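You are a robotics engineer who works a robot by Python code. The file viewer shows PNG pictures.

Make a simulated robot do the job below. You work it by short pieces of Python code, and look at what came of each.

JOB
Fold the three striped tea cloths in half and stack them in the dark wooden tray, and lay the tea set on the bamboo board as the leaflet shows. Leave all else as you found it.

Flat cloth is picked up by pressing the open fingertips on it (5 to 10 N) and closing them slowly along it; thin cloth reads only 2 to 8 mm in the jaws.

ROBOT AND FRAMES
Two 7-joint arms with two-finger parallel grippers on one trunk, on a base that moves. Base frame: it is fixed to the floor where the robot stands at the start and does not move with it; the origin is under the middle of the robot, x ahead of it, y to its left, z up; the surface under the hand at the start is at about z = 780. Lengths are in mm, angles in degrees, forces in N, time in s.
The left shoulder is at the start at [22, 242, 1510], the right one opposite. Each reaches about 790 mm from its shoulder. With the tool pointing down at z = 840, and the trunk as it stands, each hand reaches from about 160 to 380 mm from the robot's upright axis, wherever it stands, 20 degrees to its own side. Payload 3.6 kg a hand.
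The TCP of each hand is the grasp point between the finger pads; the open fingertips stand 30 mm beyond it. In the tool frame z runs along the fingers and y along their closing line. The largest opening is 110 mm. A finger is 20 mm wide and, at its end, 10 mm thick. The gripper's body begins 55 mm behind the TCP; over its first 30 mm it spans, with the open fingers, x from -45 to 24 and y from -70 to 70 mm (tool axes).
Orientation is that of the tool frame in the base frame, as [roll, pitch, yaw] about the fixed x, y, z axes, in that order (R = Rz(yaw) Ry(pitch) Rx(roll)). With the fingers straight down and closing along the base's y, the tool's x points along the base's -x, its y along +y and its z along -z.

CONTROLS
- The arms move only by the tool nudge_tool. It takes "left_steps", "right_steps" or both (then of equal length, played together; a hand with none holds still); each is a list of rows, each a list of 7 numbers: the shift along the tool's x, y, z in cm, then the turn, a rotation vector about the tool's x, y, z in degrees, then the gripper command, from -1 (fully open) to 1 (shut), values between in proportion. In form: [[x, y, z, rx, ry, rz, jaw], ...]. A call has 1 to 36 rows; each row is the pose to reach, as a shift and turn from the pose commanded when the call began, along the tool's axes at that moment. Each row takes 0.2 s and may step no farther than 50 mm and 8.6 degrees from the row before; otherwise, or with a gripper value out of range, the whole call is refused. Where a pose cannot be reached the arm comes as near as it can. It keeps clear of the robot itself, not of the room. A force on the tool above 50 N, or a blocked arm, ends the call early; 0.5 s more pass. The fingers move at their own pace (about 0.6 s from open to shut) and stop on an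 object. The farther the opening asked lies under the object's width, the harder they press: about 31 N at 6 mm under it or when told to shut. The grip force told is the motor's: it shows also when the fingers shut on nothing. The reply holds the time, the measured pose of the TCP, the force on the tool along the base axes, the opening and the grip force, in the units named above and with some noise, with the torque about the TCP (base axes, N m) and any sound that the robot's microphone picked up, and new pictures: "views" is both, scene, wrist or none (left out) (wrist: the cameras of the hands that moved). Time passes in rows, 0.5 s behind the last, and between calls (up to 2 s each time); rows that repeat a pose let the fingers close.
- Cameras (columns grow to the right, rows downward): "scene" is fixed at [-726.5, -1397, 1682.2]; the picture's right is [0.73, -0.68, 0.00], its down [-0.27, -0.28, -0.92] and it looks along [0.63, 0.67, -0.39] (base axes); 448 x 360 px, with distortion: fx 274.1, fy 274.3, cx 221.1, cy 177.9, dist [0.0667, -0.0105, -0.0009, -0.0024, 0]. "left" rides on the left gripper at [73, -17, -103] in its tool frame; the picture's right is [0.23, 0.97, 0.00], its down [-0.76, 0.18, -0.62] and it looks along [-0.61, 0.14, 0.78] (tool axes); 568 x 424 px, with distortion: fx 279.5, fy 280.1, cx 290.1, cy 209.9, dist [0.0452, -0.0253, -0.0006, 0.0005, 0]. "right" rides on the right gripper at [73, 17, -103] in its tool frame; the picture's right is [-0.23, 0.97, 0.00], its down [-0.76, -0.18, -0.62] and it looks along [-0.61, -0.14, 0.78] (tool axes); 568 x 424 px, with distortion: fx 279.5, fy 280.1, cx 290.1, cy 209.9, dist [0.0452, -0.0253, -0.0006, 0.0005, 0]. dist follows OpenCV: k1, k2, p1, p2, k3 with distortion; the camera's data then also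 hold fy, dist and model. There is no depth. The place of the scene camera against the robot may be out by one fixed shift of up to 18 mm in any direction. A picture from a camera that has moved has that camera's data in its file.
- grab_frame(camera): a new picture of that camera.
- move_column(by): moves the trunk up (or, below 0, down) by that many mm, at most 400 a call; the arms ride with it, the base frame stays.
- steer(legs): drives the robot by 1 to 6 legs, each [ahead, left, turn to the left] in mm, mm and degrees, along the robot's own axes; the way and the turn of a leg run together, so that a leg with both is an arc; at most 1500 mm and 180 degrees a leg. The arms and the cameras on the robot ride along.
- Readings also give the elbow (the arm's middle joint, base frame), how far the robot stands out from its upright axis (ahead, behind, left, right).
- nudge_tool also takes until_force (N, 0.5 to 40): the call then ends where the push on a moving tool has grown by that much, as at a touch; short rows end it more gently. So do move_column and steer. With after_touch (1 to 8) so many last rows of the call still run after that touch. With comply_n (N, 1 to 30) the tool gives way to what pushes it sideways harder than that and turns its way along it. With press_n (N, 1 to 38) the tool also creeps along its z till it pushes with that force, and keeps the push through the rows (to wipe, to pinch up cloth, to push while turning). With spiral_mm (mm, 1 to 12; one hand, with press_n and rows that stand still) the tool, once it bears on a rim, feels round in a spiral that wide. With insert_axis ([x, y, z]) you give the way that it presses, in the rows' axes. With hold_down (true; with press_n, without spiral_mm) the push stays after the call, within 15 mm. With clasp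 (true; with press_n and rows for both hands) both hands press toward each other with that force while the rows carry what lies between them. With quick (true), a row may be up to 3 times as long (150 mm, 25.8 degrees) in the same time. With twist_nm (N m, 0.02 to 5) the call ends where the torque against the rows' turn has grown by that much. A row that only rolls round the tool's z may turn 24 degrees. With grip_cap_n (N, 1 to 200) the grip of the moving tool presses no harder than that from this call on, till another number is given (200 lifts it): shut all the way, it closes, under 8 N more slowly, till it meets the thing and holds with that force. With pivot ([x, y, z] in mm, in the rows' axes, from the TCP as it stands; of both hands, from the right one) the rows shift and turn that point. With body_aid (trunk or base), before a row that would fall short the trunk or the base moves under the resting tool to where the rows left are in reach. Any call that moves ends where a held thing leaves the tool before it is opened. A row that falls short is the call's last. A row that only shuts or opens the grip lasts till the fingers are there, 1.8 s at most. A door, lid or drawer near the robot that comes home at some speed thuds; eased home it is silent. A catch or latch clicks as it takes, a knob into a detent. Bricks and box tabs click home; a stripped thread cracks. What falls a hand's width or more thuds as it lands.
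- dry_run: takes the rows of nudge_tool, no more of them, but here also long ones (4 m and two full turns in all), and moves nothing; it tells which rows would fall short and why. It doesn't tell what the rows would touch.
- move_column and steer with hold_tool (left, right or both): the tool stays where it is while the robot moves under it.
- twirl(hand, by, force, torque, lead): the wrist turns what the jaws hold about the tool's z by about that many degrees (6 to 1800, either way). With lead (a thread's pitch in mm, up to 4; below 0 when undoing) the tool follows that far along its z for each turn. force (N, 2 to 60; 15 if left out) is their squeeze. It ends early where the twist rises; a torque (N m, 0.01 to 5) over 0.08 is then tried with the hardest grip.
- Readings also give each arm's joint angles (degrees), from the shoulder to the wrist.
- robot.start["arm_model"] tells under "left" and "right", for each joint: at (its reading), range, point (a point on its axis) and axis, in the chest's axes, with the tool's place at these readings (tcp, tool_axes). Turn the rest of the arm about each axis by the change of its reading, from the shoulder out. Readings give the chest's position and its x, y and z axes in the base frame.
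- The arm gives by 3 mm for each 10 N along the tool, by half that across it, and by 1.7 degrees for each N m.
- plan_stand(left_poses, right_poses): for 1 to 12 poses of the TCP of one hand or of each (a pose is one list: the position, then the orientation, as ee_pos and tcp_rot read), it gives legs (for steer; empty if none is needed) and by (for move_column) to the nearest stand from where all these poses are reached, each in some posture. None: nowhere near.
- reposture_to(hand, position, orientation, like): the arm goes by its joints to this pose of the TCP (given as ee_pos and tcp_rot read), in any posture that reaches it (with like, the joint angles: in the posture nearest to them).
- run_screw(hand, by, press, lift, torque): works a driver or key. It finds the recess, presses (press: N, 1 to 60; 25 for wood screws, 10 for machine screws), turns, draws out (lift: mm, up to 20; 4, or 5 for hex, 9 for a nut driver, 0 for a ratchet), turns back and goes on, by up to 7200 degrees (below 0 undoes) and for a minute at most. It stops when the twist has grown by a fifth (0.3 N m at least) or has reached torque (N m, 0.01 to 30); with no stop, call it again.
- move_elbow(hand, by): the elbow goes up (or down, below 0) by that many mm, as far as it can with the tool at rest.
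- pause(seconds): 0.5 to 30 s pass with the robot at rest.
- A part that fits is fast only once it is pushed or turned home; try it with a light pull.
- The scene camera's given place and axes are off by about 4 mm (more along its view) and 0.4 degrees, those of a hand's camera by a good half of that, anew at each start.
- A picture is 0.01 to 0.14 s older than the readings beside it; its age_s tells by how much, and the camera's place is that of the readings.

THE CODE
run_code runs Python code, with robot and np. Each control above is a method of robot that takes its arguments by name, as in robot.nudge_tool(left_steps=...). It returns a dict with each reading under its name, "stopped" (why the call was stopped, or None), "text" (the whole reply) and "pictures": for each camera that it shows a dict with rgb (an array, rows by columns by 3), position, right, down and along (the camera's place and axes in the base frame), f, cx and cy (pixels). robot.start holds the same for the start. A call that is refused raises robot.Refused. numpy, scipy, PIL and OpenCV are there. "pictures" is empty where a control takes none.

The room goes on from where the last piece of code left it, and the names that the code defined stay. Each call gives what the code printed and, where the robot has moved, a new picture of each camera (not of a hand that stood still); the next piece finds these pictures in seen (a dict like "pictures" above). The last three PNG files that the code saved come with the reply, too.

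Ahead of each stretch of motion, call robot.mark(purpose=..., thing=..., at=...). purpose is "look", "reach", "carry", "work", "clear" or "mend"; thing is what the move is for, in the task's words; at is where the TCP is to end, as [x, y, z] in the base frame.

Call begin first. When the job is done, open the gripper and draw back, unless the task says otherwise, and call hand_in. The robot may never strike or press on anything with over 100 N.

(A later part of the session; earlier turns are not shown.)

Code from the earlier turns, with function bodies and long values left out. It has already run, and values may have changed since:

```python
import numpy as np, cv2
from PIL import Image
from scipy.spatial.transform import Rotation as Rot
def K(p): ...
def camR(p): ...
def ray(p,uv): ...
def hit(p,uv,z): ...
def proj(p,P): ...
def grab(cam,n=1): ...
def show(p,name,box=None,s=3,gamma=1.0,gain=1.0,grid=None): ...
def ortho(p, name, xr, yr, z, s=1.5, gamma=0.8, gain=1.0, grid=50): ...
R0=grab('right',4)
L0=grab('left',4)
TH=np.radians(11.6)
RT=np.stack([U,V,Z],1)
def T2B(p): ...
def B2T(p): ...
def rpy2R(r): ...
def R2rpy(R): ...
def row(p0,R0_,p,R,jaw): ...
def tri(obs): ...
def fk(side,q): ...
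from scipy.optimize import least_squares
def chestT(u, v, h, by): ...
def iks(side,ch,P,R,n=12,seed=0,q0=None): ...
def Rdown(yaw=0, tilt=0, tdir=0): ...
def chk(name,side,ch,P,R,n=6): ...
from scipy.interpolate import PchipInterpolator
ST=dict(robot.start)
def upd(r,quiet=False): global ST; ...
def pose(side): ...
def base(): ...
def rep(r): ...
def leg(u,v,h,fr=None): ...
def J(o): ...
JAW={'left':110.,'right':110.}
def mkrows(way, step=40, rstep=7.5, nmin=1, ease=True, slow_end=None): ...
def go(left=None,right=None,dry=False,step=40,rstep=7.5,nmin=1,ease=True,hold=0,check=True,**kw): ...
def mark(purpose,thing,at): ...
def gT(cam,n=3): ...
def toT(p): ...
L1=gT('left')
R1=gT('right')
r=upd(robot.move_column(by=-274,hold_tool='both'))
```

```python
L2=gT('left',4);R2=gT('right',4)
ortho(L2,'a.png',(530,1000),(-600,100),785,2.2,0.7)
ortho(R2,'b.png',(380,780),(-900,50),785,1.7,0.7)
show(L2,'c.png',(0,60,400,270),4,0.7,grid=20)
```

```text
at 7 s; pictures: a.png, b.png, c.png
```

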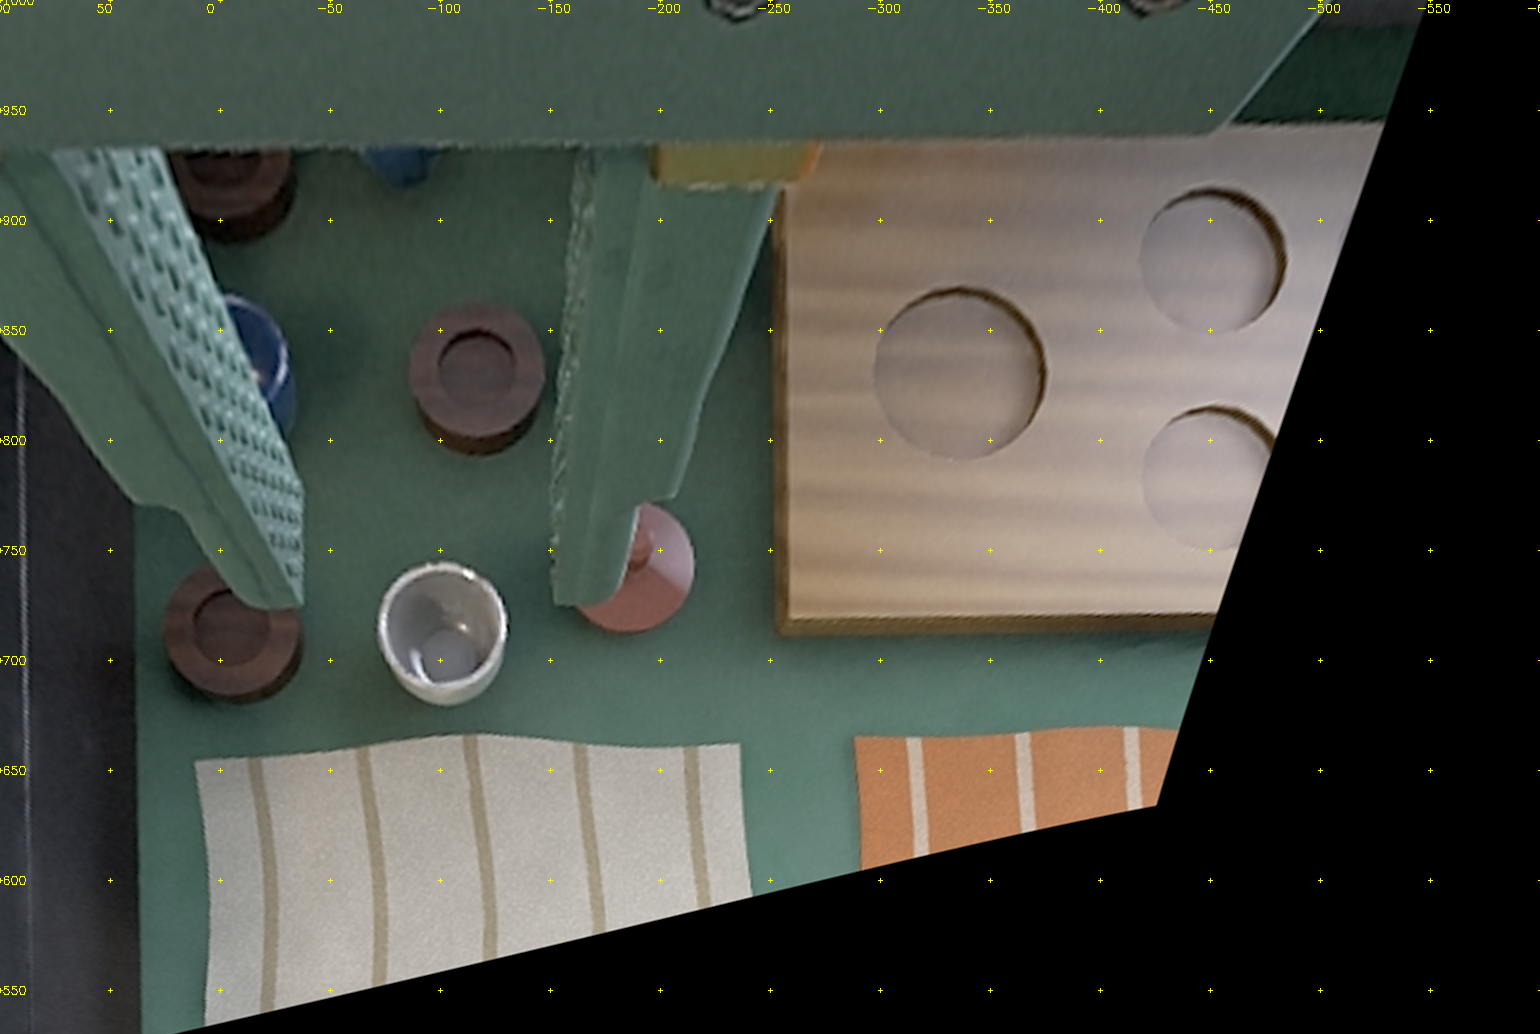

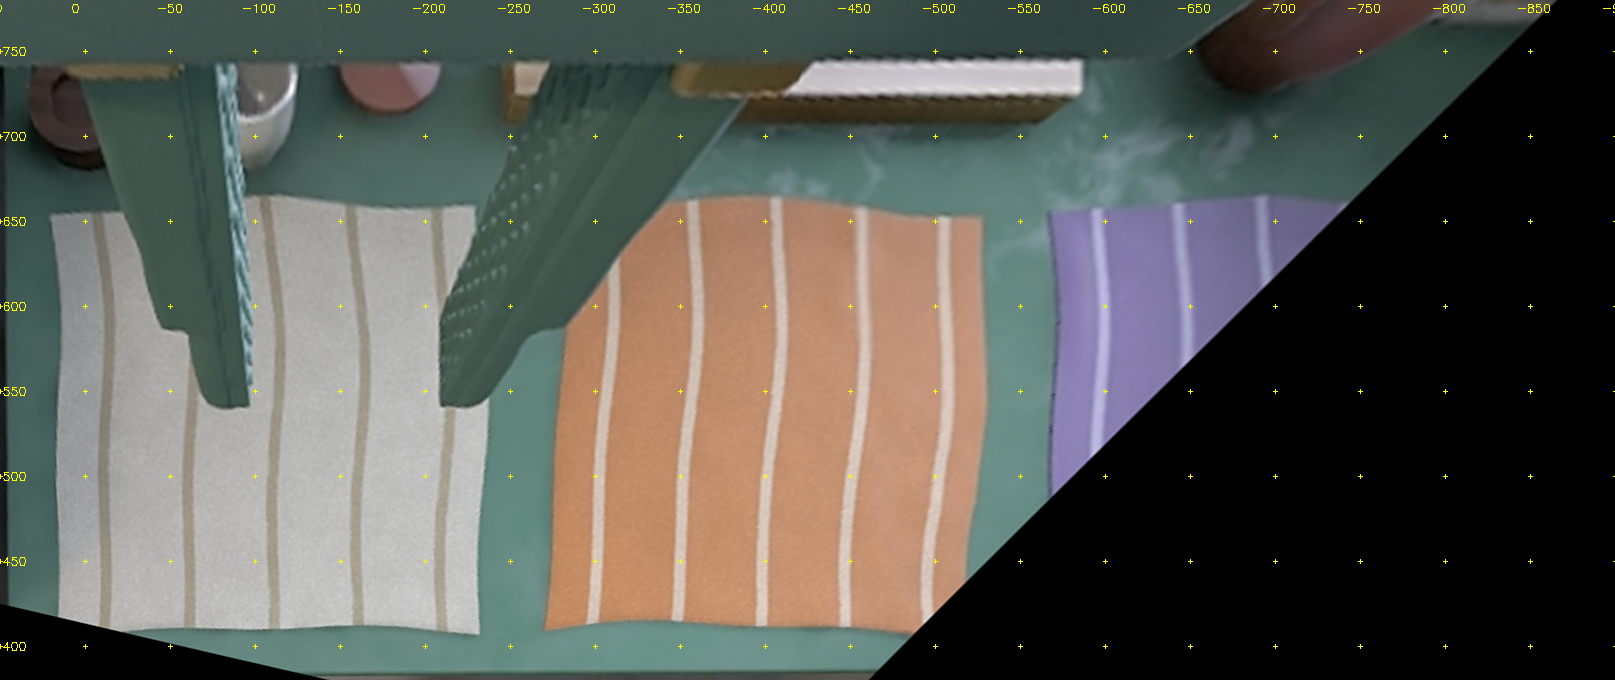

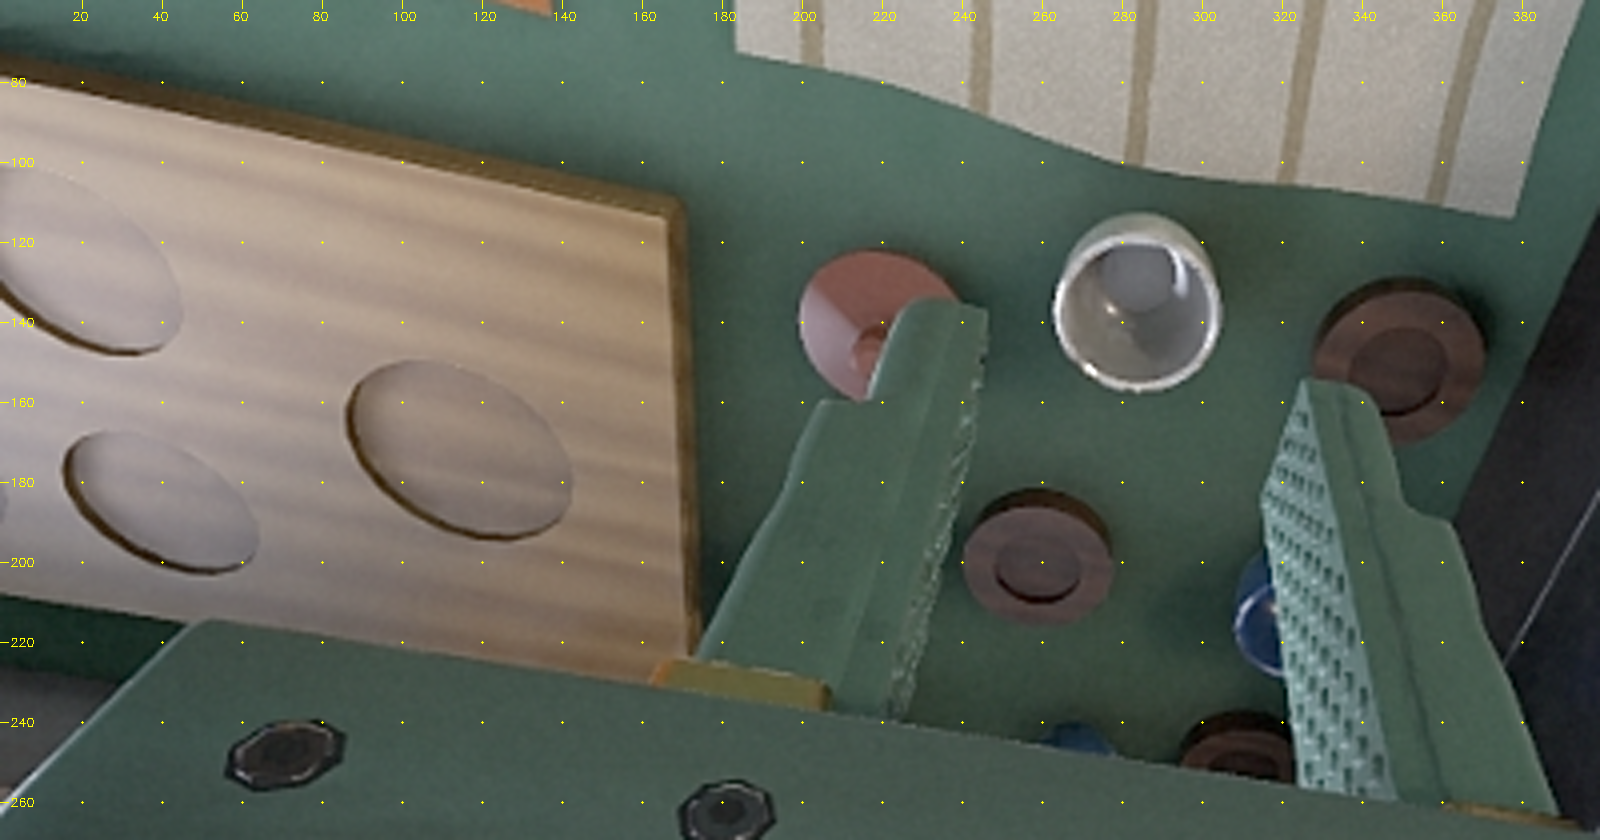

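```python
def toolcam(p,side,P=None,R=None):
    if P is None: P,R=pose(side)
    q=dict(p);q['position']=R.T@(p['position']-P)
    for k in ('right','down','along'): q[k]=R.T@p[k]
    return q
TL=toolcam(L2,'left');TR=toolcam(R2,'right')
np.set_printoptions(precision=3)
for q in (TL,TR): print(q['position'],q['right'],q['down'],q['along'])
np.set_printoptions(precision=1)
def tipsheet(q,imgs,name):
    tiles=[]
    for img,o in imgs:
        rowt=[]
        for sg in (-1,1):
            pts=np.array([[10,sg*o/2,30],[-10,sg*o/2,30],[10,sg*(o/2+10),30],[10,sg*o/2,0],[-10,sg*o/2,0]])
            uv=proj(q,pts);c=np.round(uv[0]).astype(int);x0,y0=c[0]-25,c[1]-12
            a=(np.clip(img[y0:y0+50,x0:x0+50]/255,0,1)**.6*255).astype(np.uint8)
            a=cv2.resize(a,None,fx=14,fy=14,interpolation=cv2.INTER_CUBIC)
            for w in uv: cv2.circle(a,(int((w[0]-x0+.5)*14),int((w[1]-y0+.5)*14)),3,(255,0,0),-1)
            cv2.putText(a,f'{x0},{y0} pred {uv[0].round(1)} {uv[1].round(1)}',(5,20),0,.6,(255,255,0),1)
            rowt.append(a)
        tiles.append(np.hstack(rowt))
    Image.fromarray(np.vstack(tiles)).save(name)
tipsheet(TL,[(L0['rgb'],109.9),(L2['rgb'],40.1)],'a.png')
tipsheet(TR,[(R0['rgb'],109.9),(R2['rgb'],40.1)],'b.png')
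```

```text
[  73.061  -16.52  -102.644] [ 0.228  0.974 -0.   ] [-0.761  0.178 -0.624] [-0.608  0.143  0.781]
[  72.496   17.1   -103.197] [-0.226  0.974 -0.001] [-0.762 -0.177 -0.623] [-0.607 -0.14   0.782]
at 7 s; pictures: a.png, b.png
```

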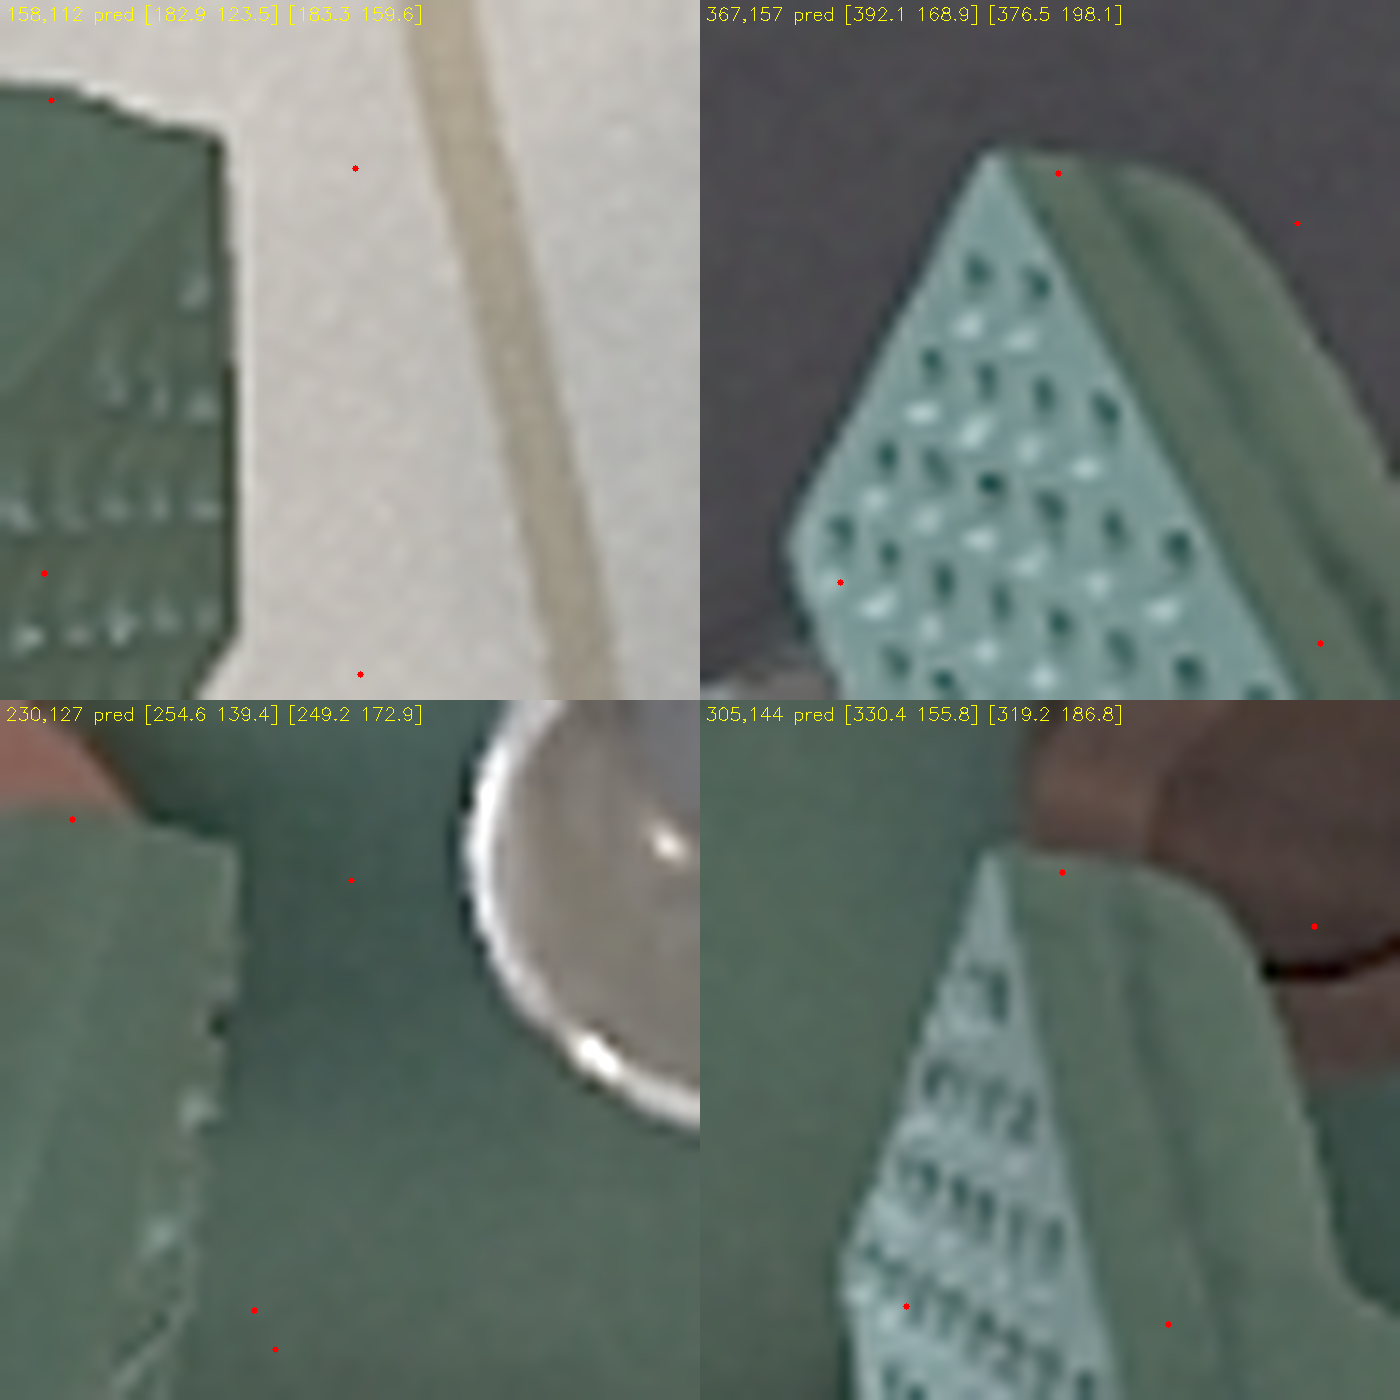

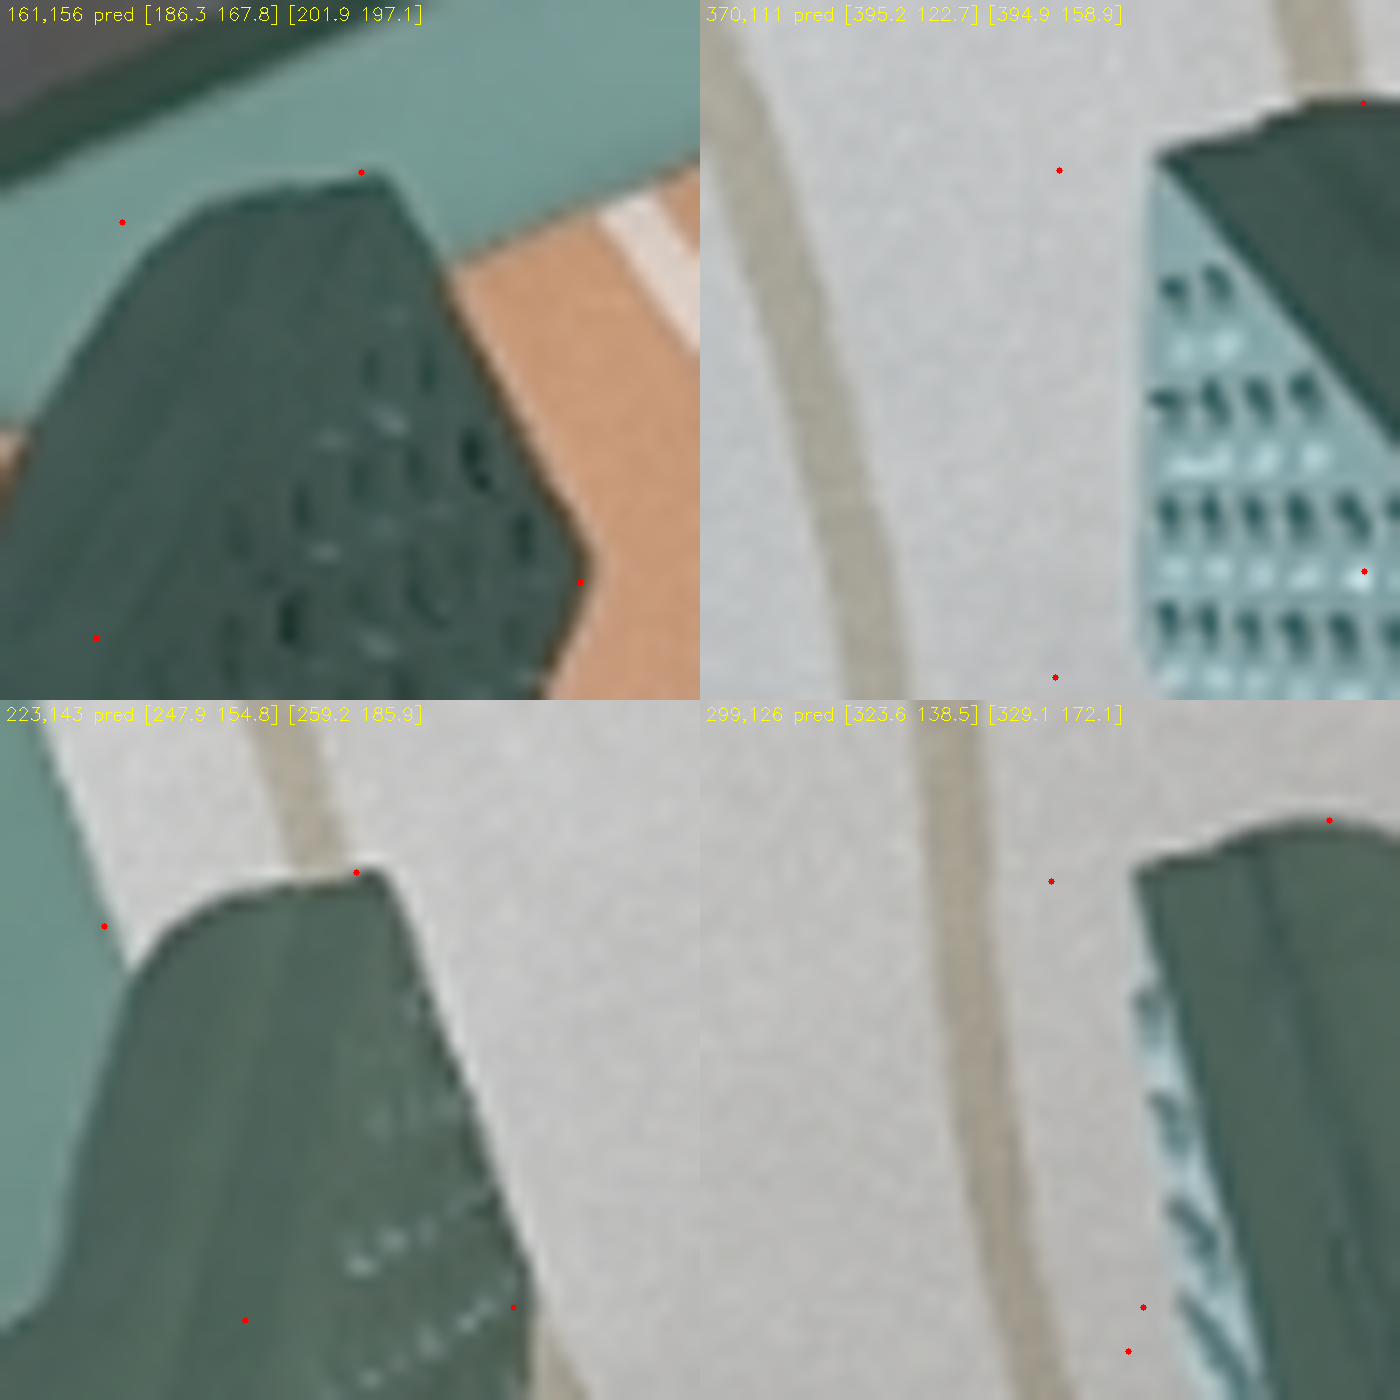

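```python
FO={'left':[(109.9,-1,1,173.4,121.1),(109.9,-1,-1,174.6,156.9),(109.9,1,1,387.6,167.2),(109.9,1,-1,372.7,195.1),(40.1,-1,1,246.6,137.2),(40.1,1,1,325.2,154.1),(40.1,1,-1,314.5,184.2)],
'right':[(109.9,-1,1,188,168),(109.9,-1,-1,203.1,195.1),(109.9,1,1,401.8,121.4),(109.9,1,-1,400.6,156.9),(40.1,-1,1,250.1,154.5),(40.1,-1,-1,260.7,183.9),(40.1,1,1,329.2,137.8)]}
NOM={'left':dict(TL),'right':dict(TR)}
for s in NOM: NOM[s].pop('rgb')
NOM['left']['position']=np.array([73,-16.8,-102.9]);NOM['right']['position']=np.array([72.8,17,-103.])
def corr(p,c):
    # c: shift (mm) and turn (deg) in the camera's own axes
    q=dict(p);C=camR(p);q['position']=p['position']+C@c[:3];C2=C@Rot.from_rotvec(c[3:],degrees=True).as_matrix()
    q['right'],q['down'],q['along']=C2.T
    return q
def fres(side,c,g):
    q=corr(NOM[side],c)
    P=[[sx*(10+g[1]),sy*(o/2+g[0]),30+g[2]] for o,sy,sx,_,_ in FO[side]]
    return (proj(q,P)-np.array([f[3:] for f in FO[side]])).ravel()/0.5
def f(x):
    return np.r_[fres('left',x[:6],x[12:]),fres('right',x[6:12],x[12:]),x[0:3]/2,x[3:6]/.25,x[6:9]/2,x[9:12]/.25,x[12:]/[1.5,.7,.7]]
s=least_squares(f,np.zeros(15));CC={'left':s.x[:6],'right':s.x[6:12]};FG=s.x[12:]
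np.set_printoptions(precision=2);print(CC,FG,np.abs(s.fun[:28]).max()*.5);np.set_printoptions(precision=1)
def C(p,side): return corr(p,CC[side])
def stripe(p,v0,us,z=785,w=14):
    out=[]
    for u in us:
        a=ortho(p,None,(u-4,u+4),(v0-w,v0+w),z,4,1.0,grid=None).astype(float).mean(0)
        d=np.linalg.norm(a-np.median(a,0),axis=1);d=np.clip(d-0.4*d.max(),0,None)
        vs=np.arange(v0+w,v0-w,-.25)[:len(d)];out.append(round(float((d*vs).sum()/d.sum()),1))
    return out
print('L2',stripe(C(L2,'left'),-115,[580,625,650]),'L1',stripe(C(L1,'left'),-115,[450,580,625,650]))
print('R2',stripe(C(R2,'right'),-112,[450,580,625,650]))
```

```text
{'left': array([ 3.12,  0.88,  1.34, -0.06,  0.14,  0.2 ]), 'right': array([-1.49,  0.54,  1.33, -0.12, -0.05, -0.09])} [ 0.6  -0.46 -0.15] 0.5793402252478472
L2 [-118.0, -113.5, -110.3] L1 [-110.0, -114.3, -109.6, -106.8]
R2 [-112.7, -110.0, -112.3, -109.6]
at 7 s; pictures: none, as the robot has not moved
```

```python
r=upd(robot.move_column(by=-200))
L3=C(gT('left'),'left');R3=C(gT('right'),'right')
for z in (780,785,790):
    print(z,stripe(L3,-114,[590,610,625],z,12),stripe(R3,-112,[425,440,450],z,12))
go(left=[([625,-113.5,808],Rdown(),40)],right=[([450,-112.7,808],Rdown(),40)],dry=True)
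```

```text
t 9.6 stopped None base [  90.1 -213.2    0.6] chest [ 113.4 -214.  1284.6] pitch 4.2
  left [ 624.4 -113.4  850.7] z-axis [   0.   -0. -100.] yaw 0.2 open 40.1 grip 0.0 F [-0.7  0.1  0. ] elbow [ 359.   -3. 1070.] q [  46.   -3.  -30.   50.   52. -109.   60.]
  right [ 445.8 -129.7  838.6] z-axis [   0.    0. -100.] yaw 0.2 open 40.1 grip 0.0 F [-0.2  0.   0.1] elbow [ 286. -372. 1022.] q [  31.  -11.  -57.   73.   57. -119.   99.]
780 [-117.3, -115.3, -113.4] [-114.0, -113.3, -114.3]
785 [-117.5, -115.5, -113.5] [-114.1, -113.3, -109.5]
790 [-117.7, -115.6, -113.5] [-114.2, -113.3, -106.7]
DRY 2 rows: every row is in reach
at 10 s; pictures: scene, right, left
```

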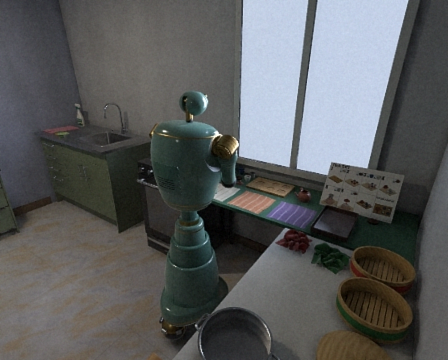

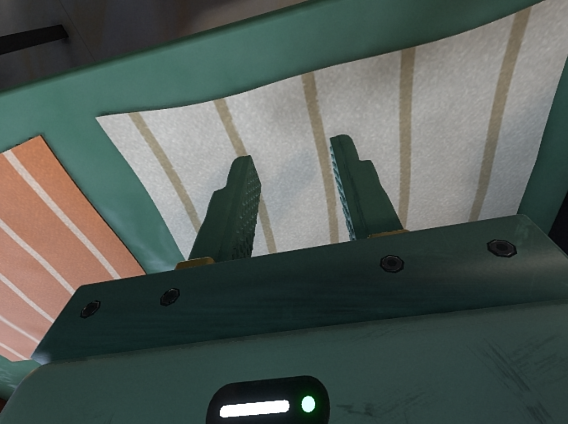

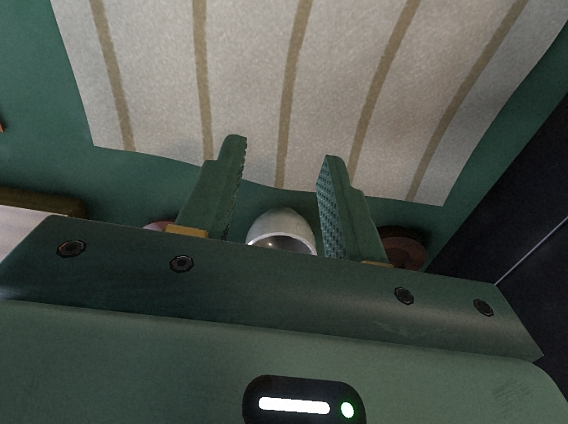

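```python
for z in (778,782,786):
    print(z)
    for nm,p,u in (('L2',C(L2,'left'),600),('L3',L3,600),('R2',C(R2,'right'),425),('R3',R3,425)):
        s=[stripe(p,v,[u],z,14)[0] for v in (-16,-65,-114,-163,-212)];print('  ',nm,s,round(s[0]-s[-1],1))
```

```text
778
   L2 [-15.9, -66.2, -116.6, -166.1, -215.5] 199.6
   L3 [-18.9, -65.6, -116.4, -166.5, -216.2] 197.3
   R2 [-12.4, -63.0, -113.6, -163.8, -213.3] 200.9
   R3 [-10.7, -62.4, -113.9, -164.9, -215.1] 204.4
782
   L2 [-16.9, -66.8, -116.7, -165.6, -214.5] 197.6
   L3 [-19.9, -67.0, -116.5, -165.5, -214.0] 194.1
   R2 [-13.6, -63.6, -113.7, -163.2, -212.1] 198.5
   R3 [-13.3, -63.7, -114.0, -163.7, -212.5] 199.2
786
   L2 [-18.1, -67.5, -116.7, -165.2, -213.5] 195.4
   L3 [-21.4, -68.3, -116.6, -164.5, -211.8] 190.4
   R2 [-14.7, -64.2, -113.8, -162.7, -211.0] 196.3
   R3 [-15.9, -65.0, -114.1, -162.4, -210.0] 194.1
at 10 s; pictures: none, as the robot has not moved
```

```python
r=go(left=[([625,-113.5,812],Rdown(),40)],right=[([450,-112.8,817],Rdown(),40)],nmin=3)
def pinch(sides=('left','right'),o=40,n0=6,press=7,dstep=5):
    ops=[o]*n0+list(np.arange(o-dstep,0,-dstep))+[0,0,0]
    rows={s+'_steps':[[0,0,0,0,0,0,J(x)] for x in ops] for s in sides}
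    r=robot.nudge_tool(**rows,press_n=press)
    for s in sides: JAW[s]=0
    return upd(r)
mark('work','white striped tea cloth',[625,-113.5,808])
r=pinch()
```

```text
t 11.2 stopped None base [  90.1 -213.2    0.6] chest [ 113.  -213.9 1284.1] pitch 4.2
  left [ 624.9 -114.1  813.3] z-axis [   0.    0. -100.] yaw -0.4 open 40.1 grip 0.0 F [-3.5  0.9  6.2] elbow [ 373.    2. 1086.] q [ 52.  -1. -46.  39.  60. -94.  56.]
  right [ 449.5 -113.5  816. ] z-axis [  -0.   -0. -100.] yaw -0.1 open 40.1 grip 0.0 F [0.1 0.1 0.3] elbow [ 301. -360. 1035.] q [  36.  -13.  -62.   64.   57. -109.   96.]
  extra {"left joints allow a turn about the tool's z of": [230.0, -10.0], "right joints allow a turn about the tool's z of": [0.0, -110.0]}
t 19.7 stopped None base [  90.1 -213.2    0.6] chest [ 112.9 -214.1 1284.1] pitch 4.2
  left [ 625.5 -114.2  813.2] z-axis [   1.    0. -100.] yaw -0.3 open 2.4 grip 8.6 F [0.  0.2 8.1] elbow [ 373.    2. 1086.] q [ 51.  -1. -46.  39.  60. -93.  56.]
  right [ 449.9 -112.2  814. ] z-axis [   0.    0. -100.] yaw -0.3 open 2.6 grip 3.6 F [0.  1.  6.9] elbow [ 301. -359. 1035.] q [  35.  -13.  -62.   63.   56. -108.   96.]
  extra {'left_mean force': [-0.75, 0.14, 6.93], 'right_mean force': [-0.38, 0.48, 6.77], "left joints allow a turn about the tool's z of": [230.0, -10.0], "right joints allow a turn about the tool's z of": [0.0, -160.0]}
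at 20 s; pictures: scene, right, left
```

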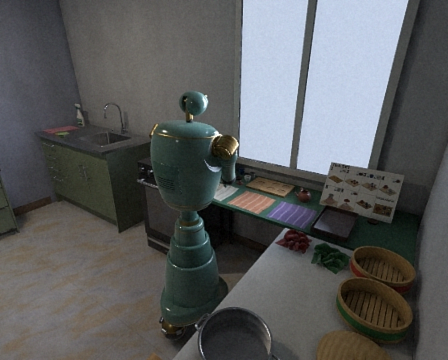

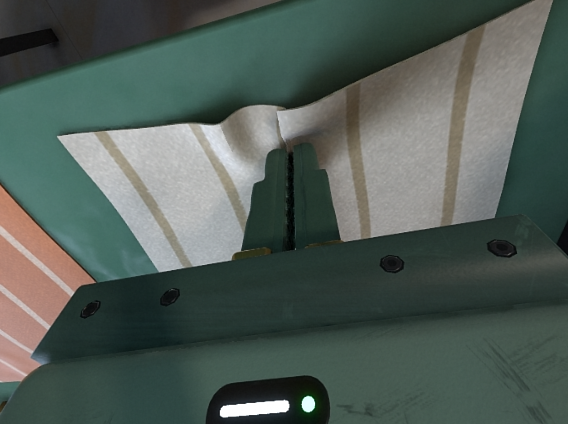

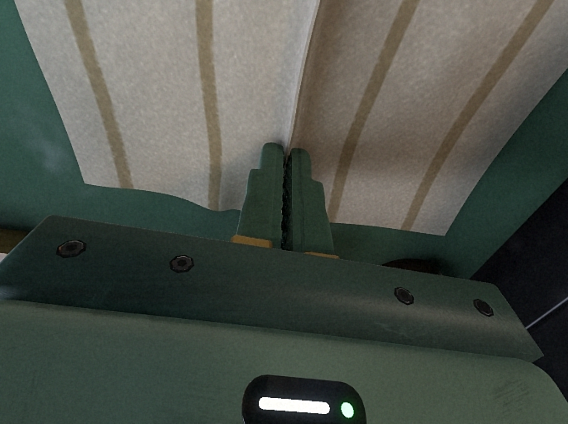

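```python
L4=C(gT('left'),'left');R4=C(gT('right'),'right')
show(L4,'a.png',(200,0,400,260),4,0.7)
show(R4,'b.png',(190,70,390,260),5,0.7)
r=go(left=[([625,-113.5,850],Rdown(),0),([625,-113.5,1030],Rdown(),0)],right=[([450,-113,850],Rdown(),0),([450,-113,1030],Rdown(),0)],step=20)
S=gT('scene',6);show(S,'c.png',(170,130,290,220),10,0.6)
```

```text
t 22.8 stopped None base [  90.1 -213.2    0.6] chest [ 114.  -214.  1283.5] pitch 4.3
  left [ 625.9 -113.5 1027.2] z-axis [  -1.   -0. -100.] yaw -0.2 open 2.4 grip 8.3 F [-0.2  0.  -0.4] elbow [ 407.   57. 1136.] q [  63.    9.  -46.   72.  102. -143.   98.]
  right [ 450.9 -113.1 1026.5] z-axis [  -1.   -1. -100.] yaw 0.1 open 2.4 grip 3.4 F [ 0.1 -0.1  0.2] elbow [ 410. -389. 1147.] q [  66.   -7.  -73.   88.  113. -137.  139.]
  extra {"left joints allow a turn about the tool's z of": [110.0, -80.0], "right joints allow a turn about the tool's z of": [40.0, -210.0]}
at 23 s; pictures: scene, right, left, a.png, b.png, c.png
```

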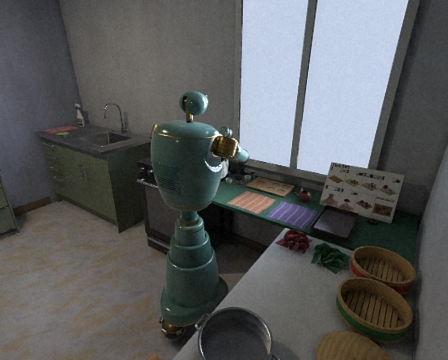

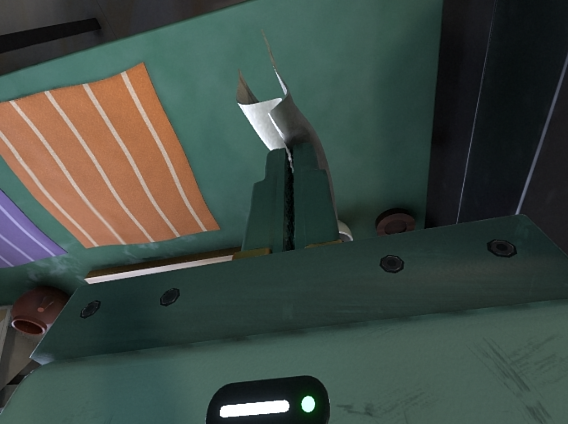

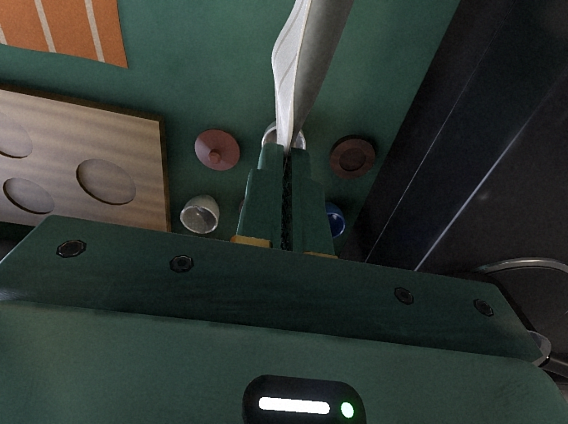

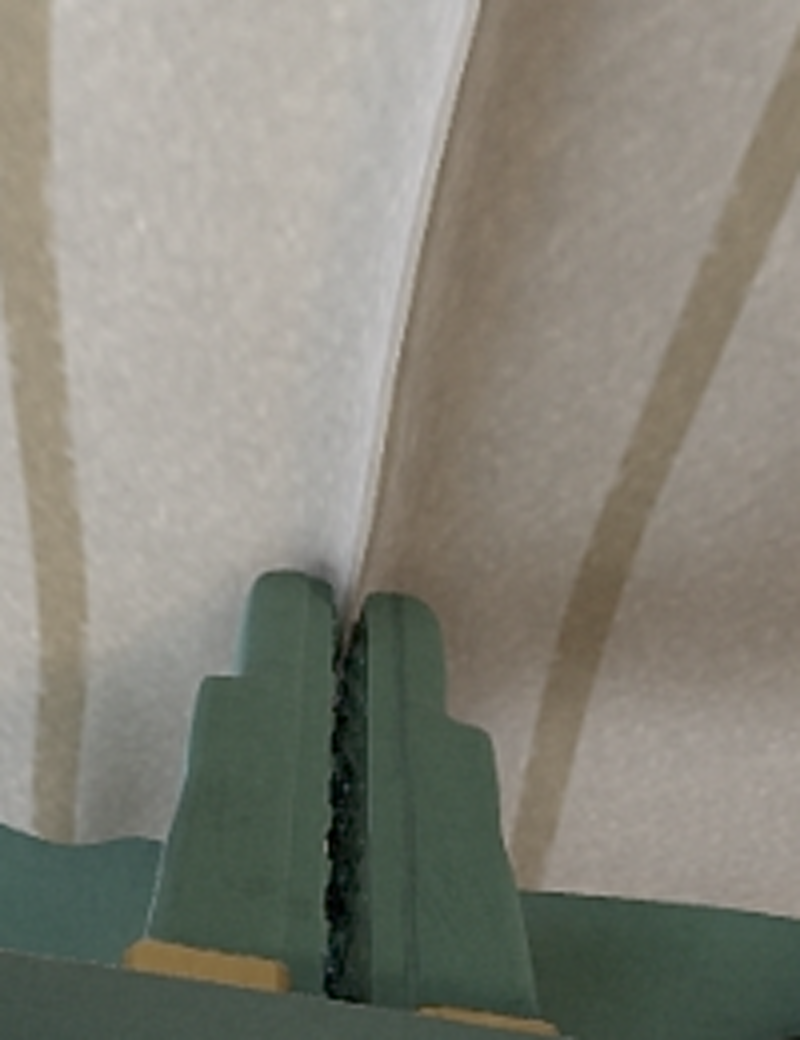

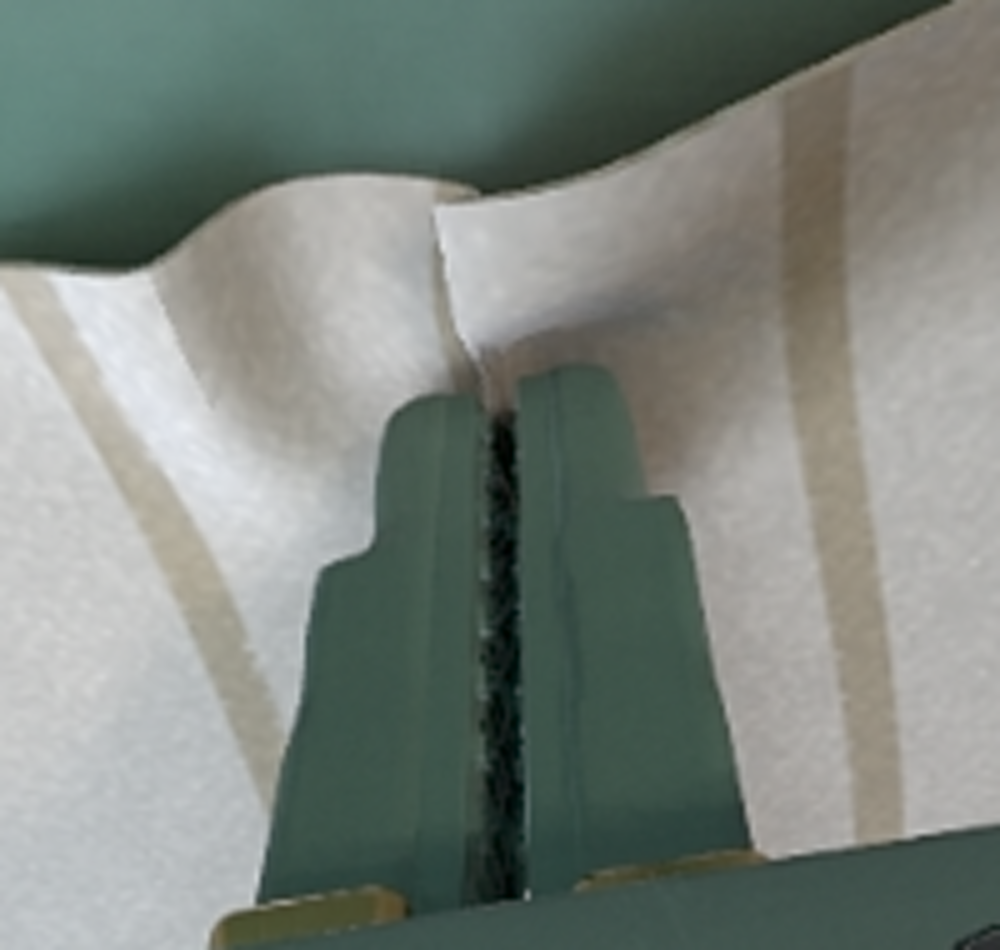

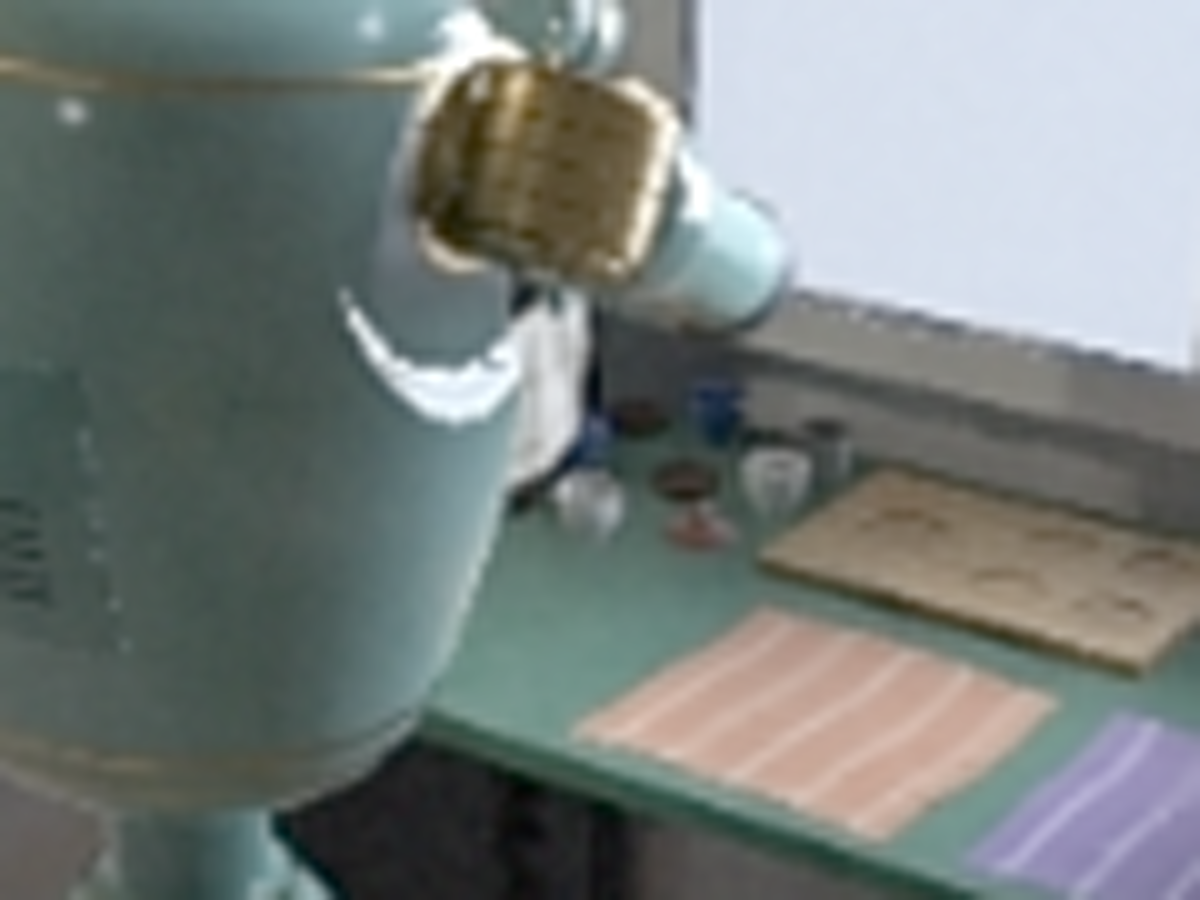

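```python
L5=C(gT('left',4),'left')
mark('carry','white striped tea cloth',[650,-906,825])
r=upd(robot.steer(legs=[leg(205,-515,-62)]))
r=upd(robot.move_column(by=-50))
L6=C(gT('left'),'left');R6=C(gT('right'),'right')
ortho(L6,'a.png',(350,850),(-1300,-700),815,2,0.6)
ortho(R6,'b.png',(350,850),(-1300,-700),815,2,0.6)
S=gT('scene',6);show(S,'c.png',(200,110,400,280),6,0.6)
```

```text
t 27.9 stopped None base [ 205.  -511.1  -61.6] chest [ 215.5 -534.7 1283.5] pitch 4.3
  left [ 544.5 -939.6 1027.1] z-axis [  -1.    0. -100.] yaw -62.2 open 2.4 grip 8.5 F [-0.4 -0.  -0.1] elbow [ 592. -666. 1136.] q [  63.    9.  -46.   72.  102. -143.   98.]
  right [ 462.3 -784.5 1026.6] z-axis [  -1.    0. -100.] yaw -61.9 open 2.4 grip 3.2 F [ 0.2 -0.2  0. ] elbow [ 200. -878. 1147.] q [  66.   -7.  -73.   88.  113. -137.  139.]
t 29.2 stopped None base [ 205.1 -510.9  -61.6] chest [ 220.9 -543.6 1234.3] pitch 6.2
  left [ 544.4 -938.7  978.4] z-axis [  -0.   -0. -100.] yaw -62.3 open 2.4 grip 8.3 F [-0.4  0.3  0.1] elbow [ 649. -669. 1155.] q [  80.   19.  -76.   77.  112. -116.   93.]
  right [ 462.2 -783.3  977.4] z-axis [  -1.   -0. -100.] yaw -62.0 open 2.4 grip 3.0 F [0.1 0.1 0.1] elbow [ 216. -919. 1226.] q [  96.   -6. -102.   91.  118.  -94.  125.]
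at 30 s; pictures: scene, right, left, a.png, b.png, c.png
```

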